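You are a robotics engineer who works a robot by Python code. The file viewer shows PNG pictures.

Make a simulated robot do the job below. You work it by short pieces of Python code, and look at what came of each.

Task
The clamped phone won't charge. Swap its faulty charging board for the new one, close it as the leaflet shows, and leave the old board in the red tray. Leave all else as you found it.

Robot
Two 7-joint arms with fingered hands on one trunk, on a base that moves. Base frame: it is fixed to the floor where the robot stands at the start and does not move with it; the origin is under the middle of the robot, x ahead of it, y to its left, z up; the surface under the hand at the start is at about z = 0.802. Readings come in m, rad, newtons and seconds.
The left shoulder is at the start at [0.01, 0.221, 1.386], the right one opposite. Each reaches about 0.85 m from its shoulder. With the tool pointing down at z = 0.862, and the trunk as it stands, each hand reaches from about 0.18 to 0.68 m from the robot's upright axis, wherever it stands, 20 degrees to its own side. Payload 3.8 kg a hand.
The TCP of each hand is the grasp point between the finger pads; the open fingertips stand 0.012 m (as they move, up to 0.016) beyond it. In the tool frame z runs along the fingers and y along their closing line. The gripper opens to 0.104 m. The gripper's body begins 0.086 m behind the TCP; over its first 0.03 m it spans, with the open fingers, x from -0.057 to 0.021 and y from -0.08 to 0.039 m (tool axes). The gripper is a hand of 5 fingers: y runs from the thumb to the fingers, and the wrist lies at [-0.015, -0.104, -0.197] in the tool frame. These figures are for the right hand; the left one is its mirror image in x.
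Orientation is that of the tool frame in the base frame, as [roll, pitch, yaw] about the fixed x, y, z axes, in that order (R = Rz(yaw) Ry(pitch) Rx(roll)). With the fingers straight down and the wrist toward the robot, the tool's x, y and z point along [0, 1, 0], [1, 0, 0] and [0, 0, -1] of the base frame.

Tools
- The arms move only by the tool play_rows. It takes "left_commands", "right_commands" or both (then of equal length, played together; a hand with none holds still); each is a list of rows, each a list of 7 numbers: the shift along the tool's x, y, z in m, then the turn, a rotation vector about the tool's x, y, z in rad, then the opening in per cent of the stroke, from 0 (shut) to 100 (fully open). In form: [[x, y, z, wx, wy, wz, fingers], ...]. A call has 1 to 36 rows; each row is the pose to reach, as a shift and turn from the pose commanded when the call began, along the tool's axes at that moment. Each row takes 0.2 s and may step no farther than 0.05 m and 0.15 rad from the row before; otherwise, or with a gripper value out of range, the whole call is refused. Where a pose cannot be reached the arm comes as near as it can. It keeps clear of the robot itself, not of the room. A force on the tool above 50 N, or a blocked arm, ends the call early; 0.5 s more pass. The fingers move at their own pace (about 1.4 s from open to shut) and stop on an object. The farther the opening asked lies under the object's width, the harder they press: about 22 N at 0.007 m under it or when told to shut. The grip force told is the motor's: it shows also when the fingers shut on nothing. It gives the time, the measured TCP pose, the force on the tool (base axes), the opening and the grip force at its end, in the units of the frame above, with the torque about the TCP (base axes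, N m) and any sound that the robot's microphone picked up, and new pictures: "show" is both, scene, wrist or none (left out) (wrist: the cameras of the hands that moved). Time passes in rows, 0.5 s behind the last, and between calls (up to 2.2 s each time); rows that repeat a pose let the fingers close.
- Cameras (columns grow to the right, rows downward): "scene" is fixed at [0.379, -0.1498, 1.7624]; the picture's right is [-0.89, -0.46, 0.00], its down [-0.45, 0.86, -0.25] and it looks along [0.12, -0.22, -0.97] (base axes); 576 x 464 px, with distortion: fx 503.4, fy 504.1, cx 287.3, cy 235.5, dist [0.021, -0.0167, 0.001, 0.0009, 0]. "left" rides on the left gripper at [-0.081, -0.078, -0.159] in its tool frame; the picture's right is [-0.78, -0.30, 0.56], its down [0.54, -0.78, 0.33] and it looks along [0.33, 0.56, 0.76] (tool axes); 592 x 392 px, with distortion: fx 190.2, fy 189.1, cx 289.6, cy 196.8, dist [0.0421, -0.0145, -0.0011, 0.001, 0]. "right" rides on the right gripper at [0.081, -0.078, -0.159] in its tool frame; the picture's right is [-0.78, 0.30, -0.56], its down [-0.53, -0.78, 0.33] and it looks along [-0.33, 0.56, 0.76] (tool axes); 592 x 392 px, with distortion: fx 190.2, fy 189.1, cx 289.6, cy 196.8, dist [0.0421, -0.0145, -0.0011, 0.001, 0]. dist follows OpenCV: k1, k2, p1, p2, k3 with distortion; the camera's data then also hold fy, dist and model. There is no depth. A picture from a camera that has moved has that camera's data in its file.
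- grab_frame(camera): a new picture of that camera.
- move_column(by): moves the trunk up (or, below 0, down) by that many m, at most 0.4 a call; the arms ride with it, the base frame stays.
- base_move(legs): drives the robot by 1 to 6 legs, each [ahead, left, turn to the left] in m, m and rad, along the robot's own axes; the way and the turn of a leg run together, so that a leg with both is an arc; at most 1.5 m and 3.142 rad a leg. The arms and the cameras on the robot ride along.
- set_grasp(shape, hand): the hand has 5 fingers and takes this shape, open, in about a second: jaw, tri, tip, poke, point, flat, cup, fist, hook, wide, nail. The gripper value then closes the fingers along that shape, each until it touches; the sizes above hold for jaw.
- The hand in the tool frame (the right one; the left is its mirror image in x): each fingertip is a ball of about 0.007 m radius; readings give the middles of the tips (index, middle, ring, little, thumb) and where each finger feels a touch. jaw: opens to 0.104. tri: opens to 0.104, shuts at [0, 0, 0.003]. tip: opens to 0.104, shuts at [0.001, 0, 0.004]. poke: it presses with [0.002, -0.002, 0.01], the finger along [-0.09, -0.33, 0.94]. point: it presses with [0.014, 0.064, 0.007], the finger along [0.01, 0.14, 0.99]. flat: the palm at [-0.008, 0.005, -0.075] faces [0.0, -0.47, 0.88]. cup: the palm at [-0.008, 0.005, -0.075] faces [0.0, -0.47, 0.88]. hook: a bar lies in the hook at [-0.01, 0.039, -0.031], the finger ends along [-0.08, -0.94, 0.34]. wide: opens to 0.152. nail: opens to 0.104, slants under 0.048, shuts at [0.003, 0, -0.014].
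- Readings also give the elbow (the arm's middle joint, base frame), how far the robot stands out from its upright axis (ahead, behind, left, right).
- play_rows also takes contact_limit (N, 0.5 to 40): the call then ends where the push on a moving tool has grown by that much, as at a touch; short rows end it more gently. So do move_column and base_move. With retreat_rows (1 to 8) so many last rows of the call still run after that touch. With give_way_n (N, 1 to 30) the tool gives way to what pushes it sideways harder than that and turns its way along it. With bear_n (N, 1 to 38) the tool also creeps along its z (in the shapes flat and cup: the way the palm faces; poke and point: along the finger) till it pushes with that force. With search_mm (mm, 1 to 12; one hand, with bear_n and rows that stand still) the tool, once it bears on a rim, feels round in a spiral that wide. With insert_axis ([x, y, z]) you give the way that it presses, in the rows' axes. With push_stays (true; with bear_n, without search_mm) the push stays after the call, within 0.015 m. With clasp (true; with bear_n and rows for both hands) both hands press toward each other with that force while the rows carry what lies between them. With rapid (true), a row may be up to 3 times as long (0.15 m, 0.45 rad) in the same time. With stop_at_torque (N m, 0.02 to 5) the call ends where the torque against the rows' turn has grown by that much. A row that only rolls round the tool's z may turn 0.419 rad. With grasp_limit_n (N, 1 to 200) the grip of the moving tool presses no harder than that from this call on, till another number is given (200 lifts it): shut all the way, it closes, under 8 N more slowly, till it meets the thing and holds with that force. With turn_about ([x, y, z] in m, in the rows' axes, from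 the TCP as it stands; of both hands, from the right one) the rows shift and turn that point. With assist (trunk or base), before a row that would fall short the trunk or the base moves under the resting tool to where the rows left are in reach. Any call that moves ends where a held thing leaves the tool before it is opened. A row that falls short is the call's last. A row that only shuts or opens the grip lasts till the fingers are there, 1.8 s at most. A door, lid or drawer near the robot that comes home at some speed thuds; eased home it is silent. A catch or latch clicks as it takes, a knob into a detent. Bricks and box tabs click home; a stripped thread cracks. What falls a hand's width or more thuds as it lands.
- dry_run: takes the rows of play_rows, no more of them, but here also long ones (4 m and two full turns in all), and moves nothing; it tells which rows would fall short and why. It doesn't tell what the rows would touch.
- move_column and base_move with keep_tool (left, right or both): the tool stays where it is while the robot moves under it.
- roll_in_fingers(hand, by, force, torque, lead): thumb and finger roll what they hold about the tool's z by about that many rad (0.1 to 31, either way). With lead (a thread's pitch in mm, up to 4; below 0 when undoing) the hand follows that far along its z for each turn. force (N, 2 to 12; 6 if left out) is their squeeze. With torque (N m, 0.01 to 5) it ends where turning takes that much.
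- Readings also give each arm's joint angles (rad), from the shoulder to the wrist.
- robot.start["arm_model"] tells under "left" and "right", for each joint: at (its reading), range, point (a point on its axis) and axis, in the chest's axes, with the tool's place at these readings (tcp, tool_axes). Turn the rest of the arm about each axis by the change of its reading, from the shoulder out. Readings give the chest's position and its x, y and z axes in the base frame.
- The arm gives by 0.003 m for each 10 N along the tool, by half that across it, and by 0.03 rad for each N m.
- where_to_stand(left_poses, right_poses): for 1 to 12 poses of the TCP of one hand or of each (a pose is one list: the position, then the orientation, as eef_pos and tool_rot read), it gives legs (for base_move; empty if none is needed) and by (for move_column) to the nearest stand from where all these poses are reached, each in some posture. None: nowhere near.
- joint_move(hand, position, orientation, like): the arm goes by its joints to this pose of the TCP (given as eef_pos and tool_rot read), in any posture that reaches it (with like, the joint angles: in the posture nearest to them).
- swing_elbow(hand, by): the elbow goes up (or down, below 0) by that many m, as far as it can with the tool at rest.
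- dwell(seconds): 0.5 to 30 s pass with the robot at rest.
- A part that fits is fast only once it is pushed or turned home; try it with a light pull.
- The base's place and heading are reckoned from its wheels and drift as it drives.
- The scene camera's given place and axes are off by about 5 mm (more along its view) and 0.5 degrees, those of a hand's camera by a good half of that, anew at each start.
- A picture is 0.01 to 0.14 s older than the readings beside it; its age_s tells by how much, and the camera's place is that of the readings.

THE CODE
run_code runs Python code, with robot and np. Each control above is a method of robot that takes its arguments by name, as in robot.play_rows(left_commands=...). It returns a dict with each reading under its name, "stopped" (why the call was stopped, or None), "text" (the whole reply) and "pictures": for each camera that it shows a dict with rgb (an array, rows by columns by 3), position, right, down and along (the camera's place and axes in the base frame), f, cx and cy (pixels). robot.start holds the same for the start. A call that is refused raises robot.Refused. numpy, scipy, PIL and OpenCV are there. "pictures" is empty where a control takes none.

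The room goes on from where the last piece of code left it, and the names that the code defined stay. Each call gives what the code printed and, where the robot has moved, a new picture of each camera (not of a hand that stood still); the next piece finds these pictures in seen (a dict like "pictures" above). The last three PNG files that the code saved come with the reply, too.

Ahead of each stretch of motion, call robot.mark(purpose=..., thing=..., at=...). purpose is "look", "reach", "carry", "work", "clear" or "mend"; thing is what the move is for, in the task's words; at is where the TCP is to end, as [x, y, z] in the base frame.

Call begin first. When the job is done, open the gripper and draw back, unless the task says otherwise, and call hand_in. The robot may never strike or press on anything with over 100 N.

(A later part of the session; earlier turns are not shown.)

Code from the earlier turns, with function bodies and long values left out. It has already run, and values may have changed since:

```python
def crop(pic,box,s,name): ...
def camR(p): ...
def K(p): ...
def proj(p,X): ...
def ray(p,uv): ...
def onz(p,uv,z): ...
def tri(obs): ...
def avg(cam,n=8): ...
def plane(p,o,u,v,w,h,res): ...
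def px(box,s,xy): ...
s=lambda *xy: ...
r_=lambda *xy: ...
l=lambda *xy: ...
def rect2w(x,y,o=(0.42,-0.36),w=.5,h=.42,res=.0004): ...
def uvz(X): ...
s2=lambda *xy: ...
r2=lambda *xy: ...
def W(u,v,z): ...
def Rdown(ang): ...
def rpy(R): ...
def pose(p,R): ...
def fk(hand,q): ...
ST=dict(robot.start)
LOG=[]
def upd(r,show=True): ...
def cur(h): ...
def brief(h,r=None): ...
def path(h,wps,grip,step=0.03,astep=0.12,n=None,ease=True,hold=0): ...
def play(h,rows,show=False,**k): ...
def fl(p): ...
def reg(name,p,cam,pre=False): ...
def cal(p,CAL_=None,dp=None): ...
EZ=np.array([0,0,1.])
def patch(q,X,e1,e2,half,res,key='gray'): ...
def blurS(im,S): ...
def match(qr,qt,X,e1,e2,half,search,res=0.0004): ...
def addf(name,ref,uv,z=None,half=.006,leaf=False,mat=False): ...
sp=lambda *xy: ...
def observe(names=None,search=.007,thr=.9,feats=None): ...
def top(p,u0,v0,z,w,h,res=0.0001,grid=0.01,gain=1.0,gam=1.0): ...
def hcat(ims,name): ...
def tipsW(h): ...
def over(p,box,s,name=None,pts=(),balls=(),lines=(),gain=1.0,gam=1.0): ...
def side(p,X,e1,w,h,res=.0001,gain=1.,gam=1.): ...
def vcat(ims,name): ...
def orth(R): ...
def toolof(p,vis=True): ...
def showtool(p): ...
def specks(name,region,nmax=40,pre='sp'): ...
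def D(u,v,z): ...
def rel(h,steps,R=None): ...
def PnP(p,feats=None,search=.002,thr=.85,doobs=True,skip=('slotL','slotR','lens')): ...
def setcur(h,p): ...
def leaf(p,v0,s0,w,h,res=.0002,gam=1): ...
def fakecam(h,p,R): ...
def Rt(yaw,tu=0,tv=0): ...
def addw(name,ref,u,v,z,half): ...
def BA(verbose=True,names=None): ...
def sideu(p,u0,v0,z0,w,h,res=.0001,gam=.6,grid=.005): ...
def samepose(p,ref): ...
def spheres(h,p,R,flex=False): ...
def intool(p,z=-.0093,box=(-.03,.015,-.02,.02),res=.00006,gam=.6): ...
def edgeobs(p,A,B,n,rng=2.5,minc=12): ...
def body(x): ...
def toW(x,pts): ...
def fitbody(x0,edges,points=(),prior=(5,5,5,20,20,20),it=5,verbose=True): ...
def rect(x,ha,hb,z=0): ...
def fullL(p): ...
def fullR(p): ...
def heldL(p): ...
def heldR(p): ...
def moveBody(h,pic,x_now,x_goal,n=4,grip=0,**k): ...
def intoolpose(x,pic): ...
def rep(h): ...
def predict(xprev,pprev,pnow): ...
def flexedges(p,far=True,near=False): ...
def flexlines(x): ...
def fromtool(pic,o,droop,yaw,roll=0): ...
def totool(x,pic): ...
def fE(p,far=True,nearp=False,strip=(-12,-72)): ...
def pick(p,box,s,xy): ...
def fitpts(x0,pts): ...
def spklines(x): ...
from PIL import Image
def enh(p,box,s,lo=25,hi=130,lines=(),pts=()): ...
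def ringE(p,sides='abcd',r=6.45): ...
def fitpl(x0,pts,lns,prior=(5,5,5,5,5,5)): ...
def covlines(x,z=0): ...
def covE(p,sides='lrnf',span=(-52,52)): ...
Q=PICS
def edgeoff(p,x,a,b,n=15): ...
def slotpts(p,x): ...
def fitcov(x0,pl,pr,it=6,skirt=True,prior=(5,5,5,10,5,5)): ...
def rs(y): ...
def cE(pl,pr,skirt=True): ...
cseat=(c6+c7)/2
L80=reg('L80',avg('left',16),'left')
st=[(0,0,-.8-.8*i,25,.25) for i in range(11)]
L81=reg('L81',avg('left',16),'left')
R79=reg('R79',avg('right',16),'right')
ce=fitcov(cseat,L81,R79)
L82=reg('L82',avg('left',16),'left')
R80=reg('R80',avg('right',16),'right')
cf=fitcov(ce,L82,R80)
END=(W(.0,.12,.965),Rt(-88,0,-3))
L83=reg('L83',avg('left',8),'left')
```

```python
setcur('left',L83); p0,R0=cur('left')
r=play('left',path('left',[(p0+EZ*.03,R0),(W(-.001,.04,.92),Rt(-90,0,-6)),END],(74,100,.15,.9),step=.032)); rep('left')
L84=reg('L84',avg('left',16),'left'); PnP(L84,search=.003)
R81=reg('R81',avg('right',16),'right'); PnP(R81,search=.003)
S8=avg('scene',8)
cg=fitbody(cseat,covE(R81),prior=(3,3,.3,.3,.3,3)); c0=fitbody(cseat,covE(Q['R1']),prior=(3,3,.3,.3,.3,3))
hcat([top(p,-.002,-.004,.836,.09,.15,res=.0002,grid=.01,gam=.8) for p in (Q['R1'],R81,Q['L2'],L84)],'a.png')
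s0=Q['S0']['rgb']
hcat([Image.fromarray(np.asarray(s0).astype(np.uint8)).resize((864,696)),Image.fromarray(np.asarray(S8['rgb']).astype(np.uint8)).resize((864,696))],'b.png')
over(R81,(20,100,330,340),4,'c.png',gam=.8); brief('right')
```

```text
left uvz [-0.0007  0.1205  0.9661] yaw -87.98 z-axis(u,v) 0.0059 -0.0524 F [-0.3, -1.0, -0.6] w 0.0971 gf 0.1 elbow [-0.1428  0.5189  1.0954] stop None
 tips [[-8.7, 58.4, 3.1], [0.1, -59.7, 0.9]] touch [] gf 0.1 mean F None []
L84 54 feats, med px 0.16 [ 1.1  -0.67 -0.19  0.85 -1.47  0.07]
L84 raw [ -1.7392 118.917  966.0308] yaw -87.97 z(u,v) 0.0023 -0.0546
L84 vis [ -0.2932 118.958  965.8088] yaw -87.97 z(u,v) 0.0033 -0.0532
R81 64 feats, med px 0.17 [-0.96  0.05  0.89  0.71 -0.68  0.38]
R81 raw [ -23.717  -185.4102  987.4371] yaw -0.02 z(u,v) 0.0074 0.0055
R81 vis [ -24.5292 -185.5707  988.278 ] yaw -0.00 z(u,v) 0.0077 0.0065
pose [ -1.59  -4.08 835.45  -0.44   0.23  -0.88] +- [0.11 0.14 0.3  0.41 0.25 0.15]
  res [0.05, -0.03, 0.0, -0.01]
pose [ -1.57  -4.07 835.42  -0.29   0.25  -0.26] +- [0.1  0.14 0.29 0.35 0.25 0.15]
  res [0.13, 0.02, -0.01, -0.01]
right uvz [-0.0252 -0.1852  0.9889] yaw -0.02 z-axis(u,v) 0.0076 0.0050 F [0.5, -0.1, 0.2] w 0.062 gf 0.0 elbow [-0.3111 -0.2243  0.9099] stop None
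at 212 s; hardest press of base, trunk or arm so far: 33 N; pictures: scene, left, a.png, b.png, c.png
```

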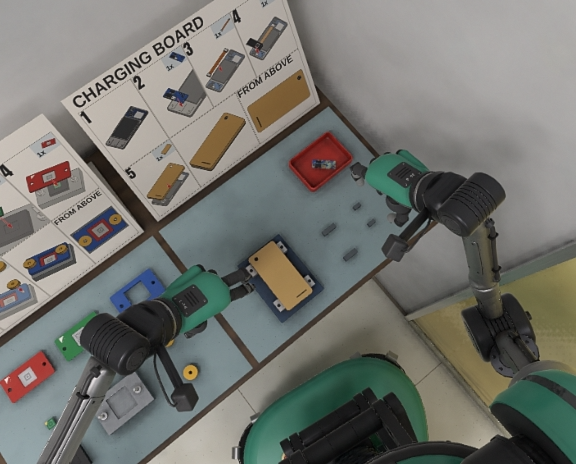

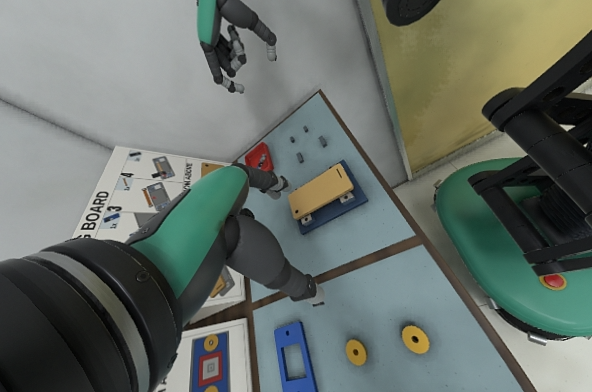

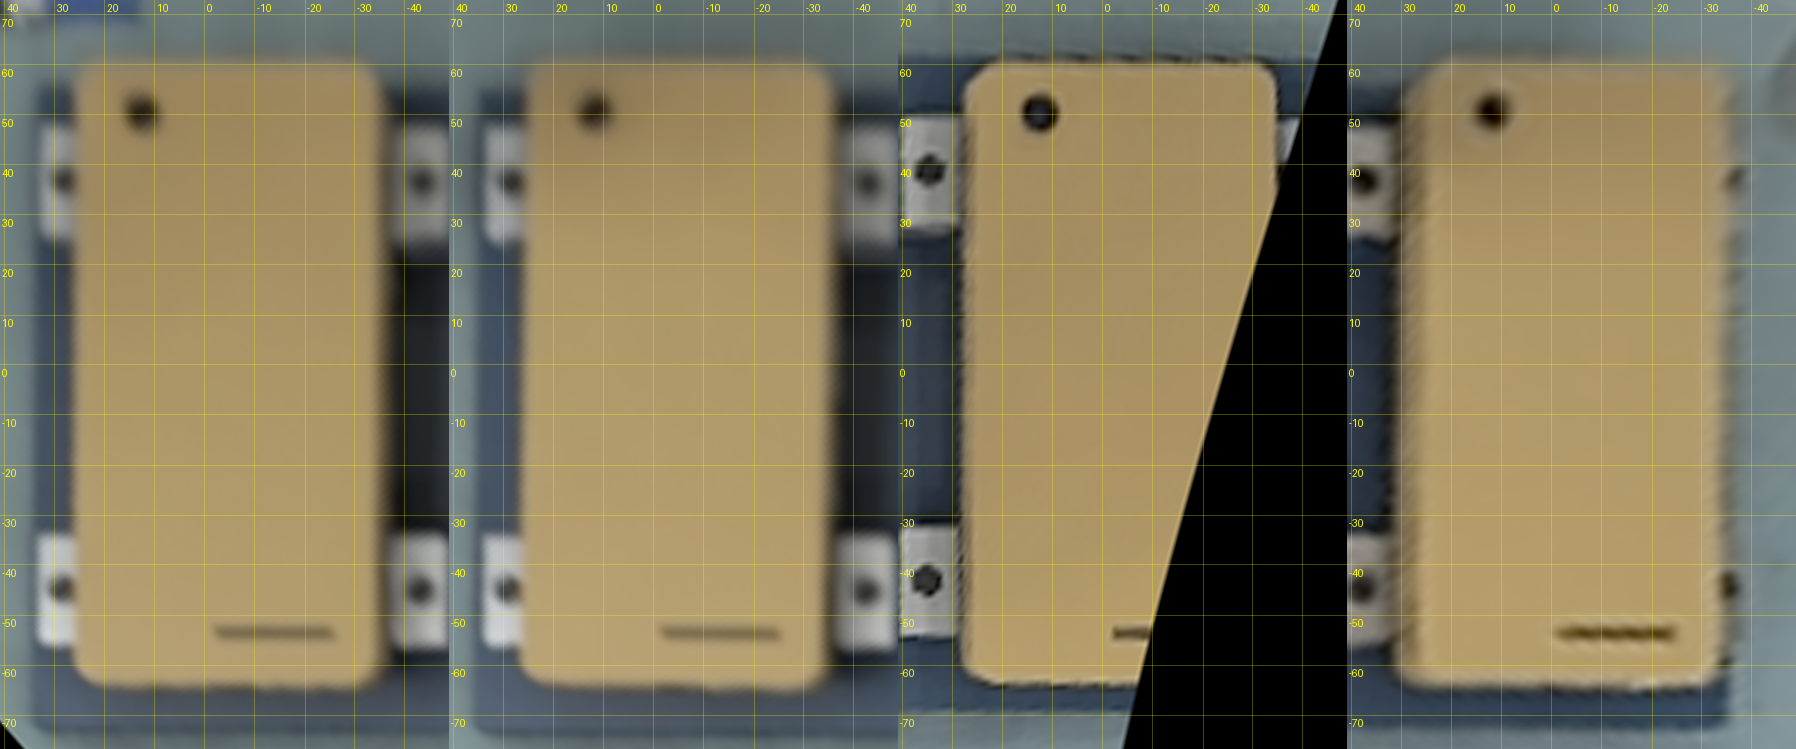

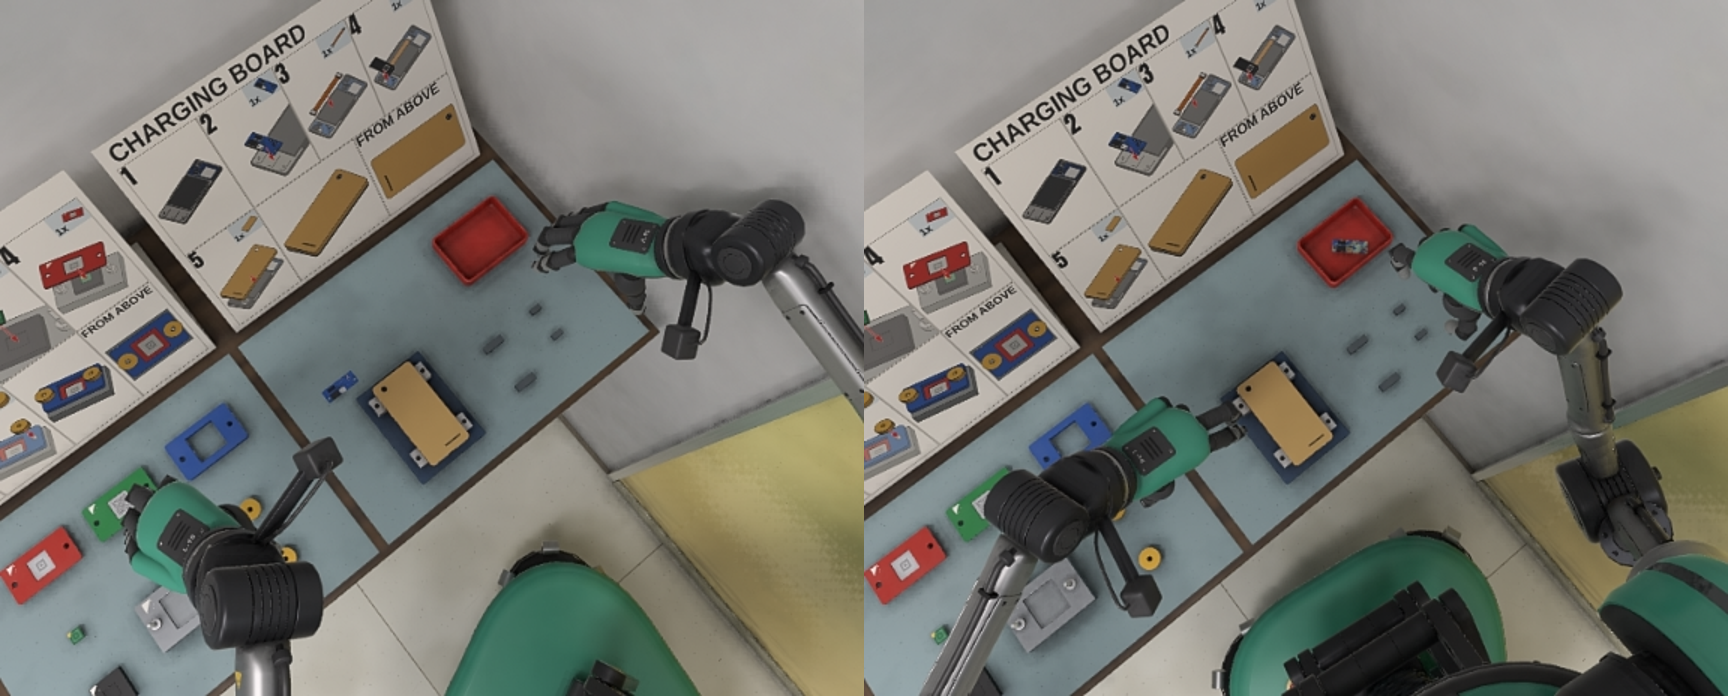

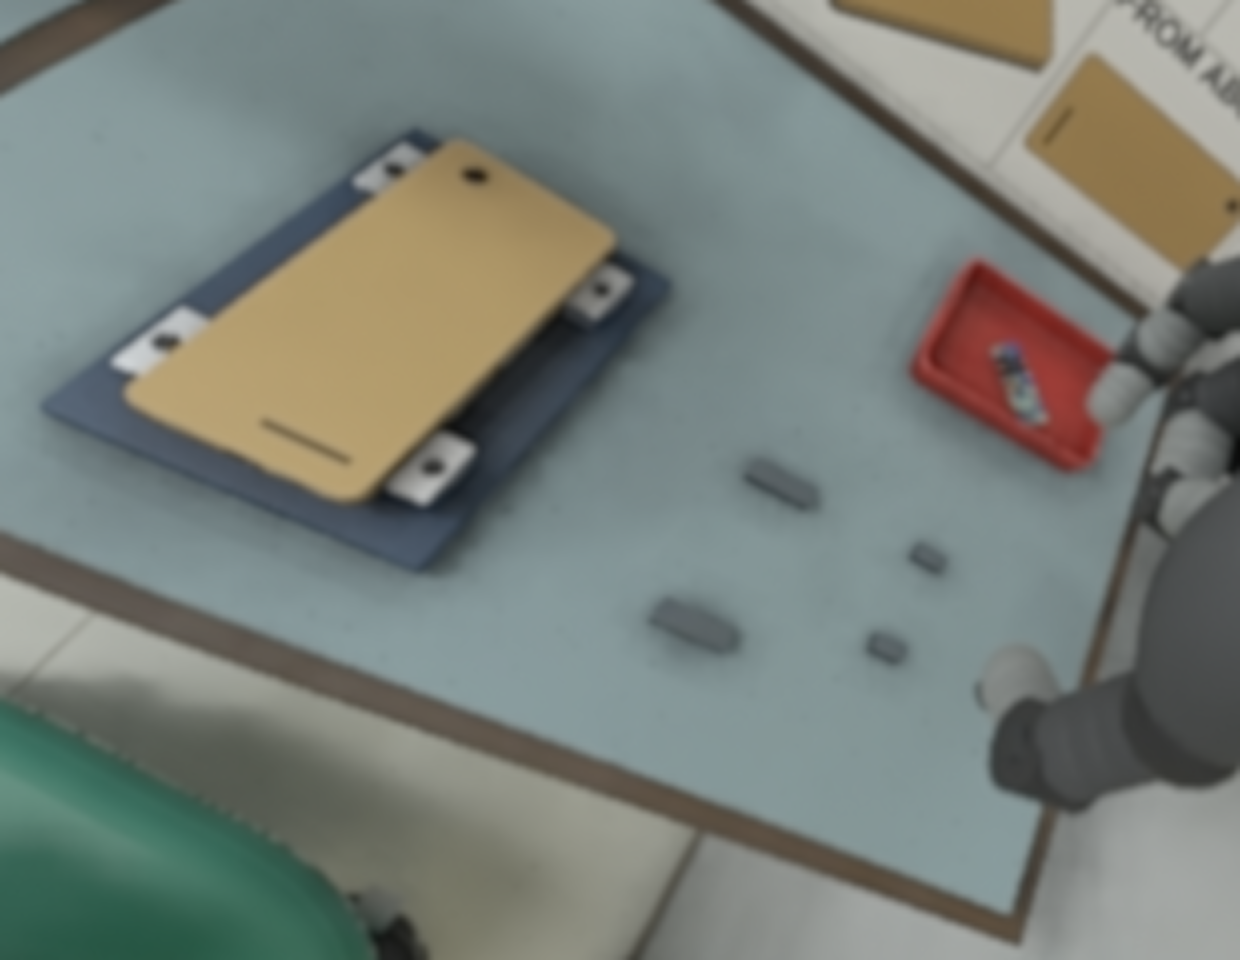

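Request:
hand_in()

```text
Handed in.
```

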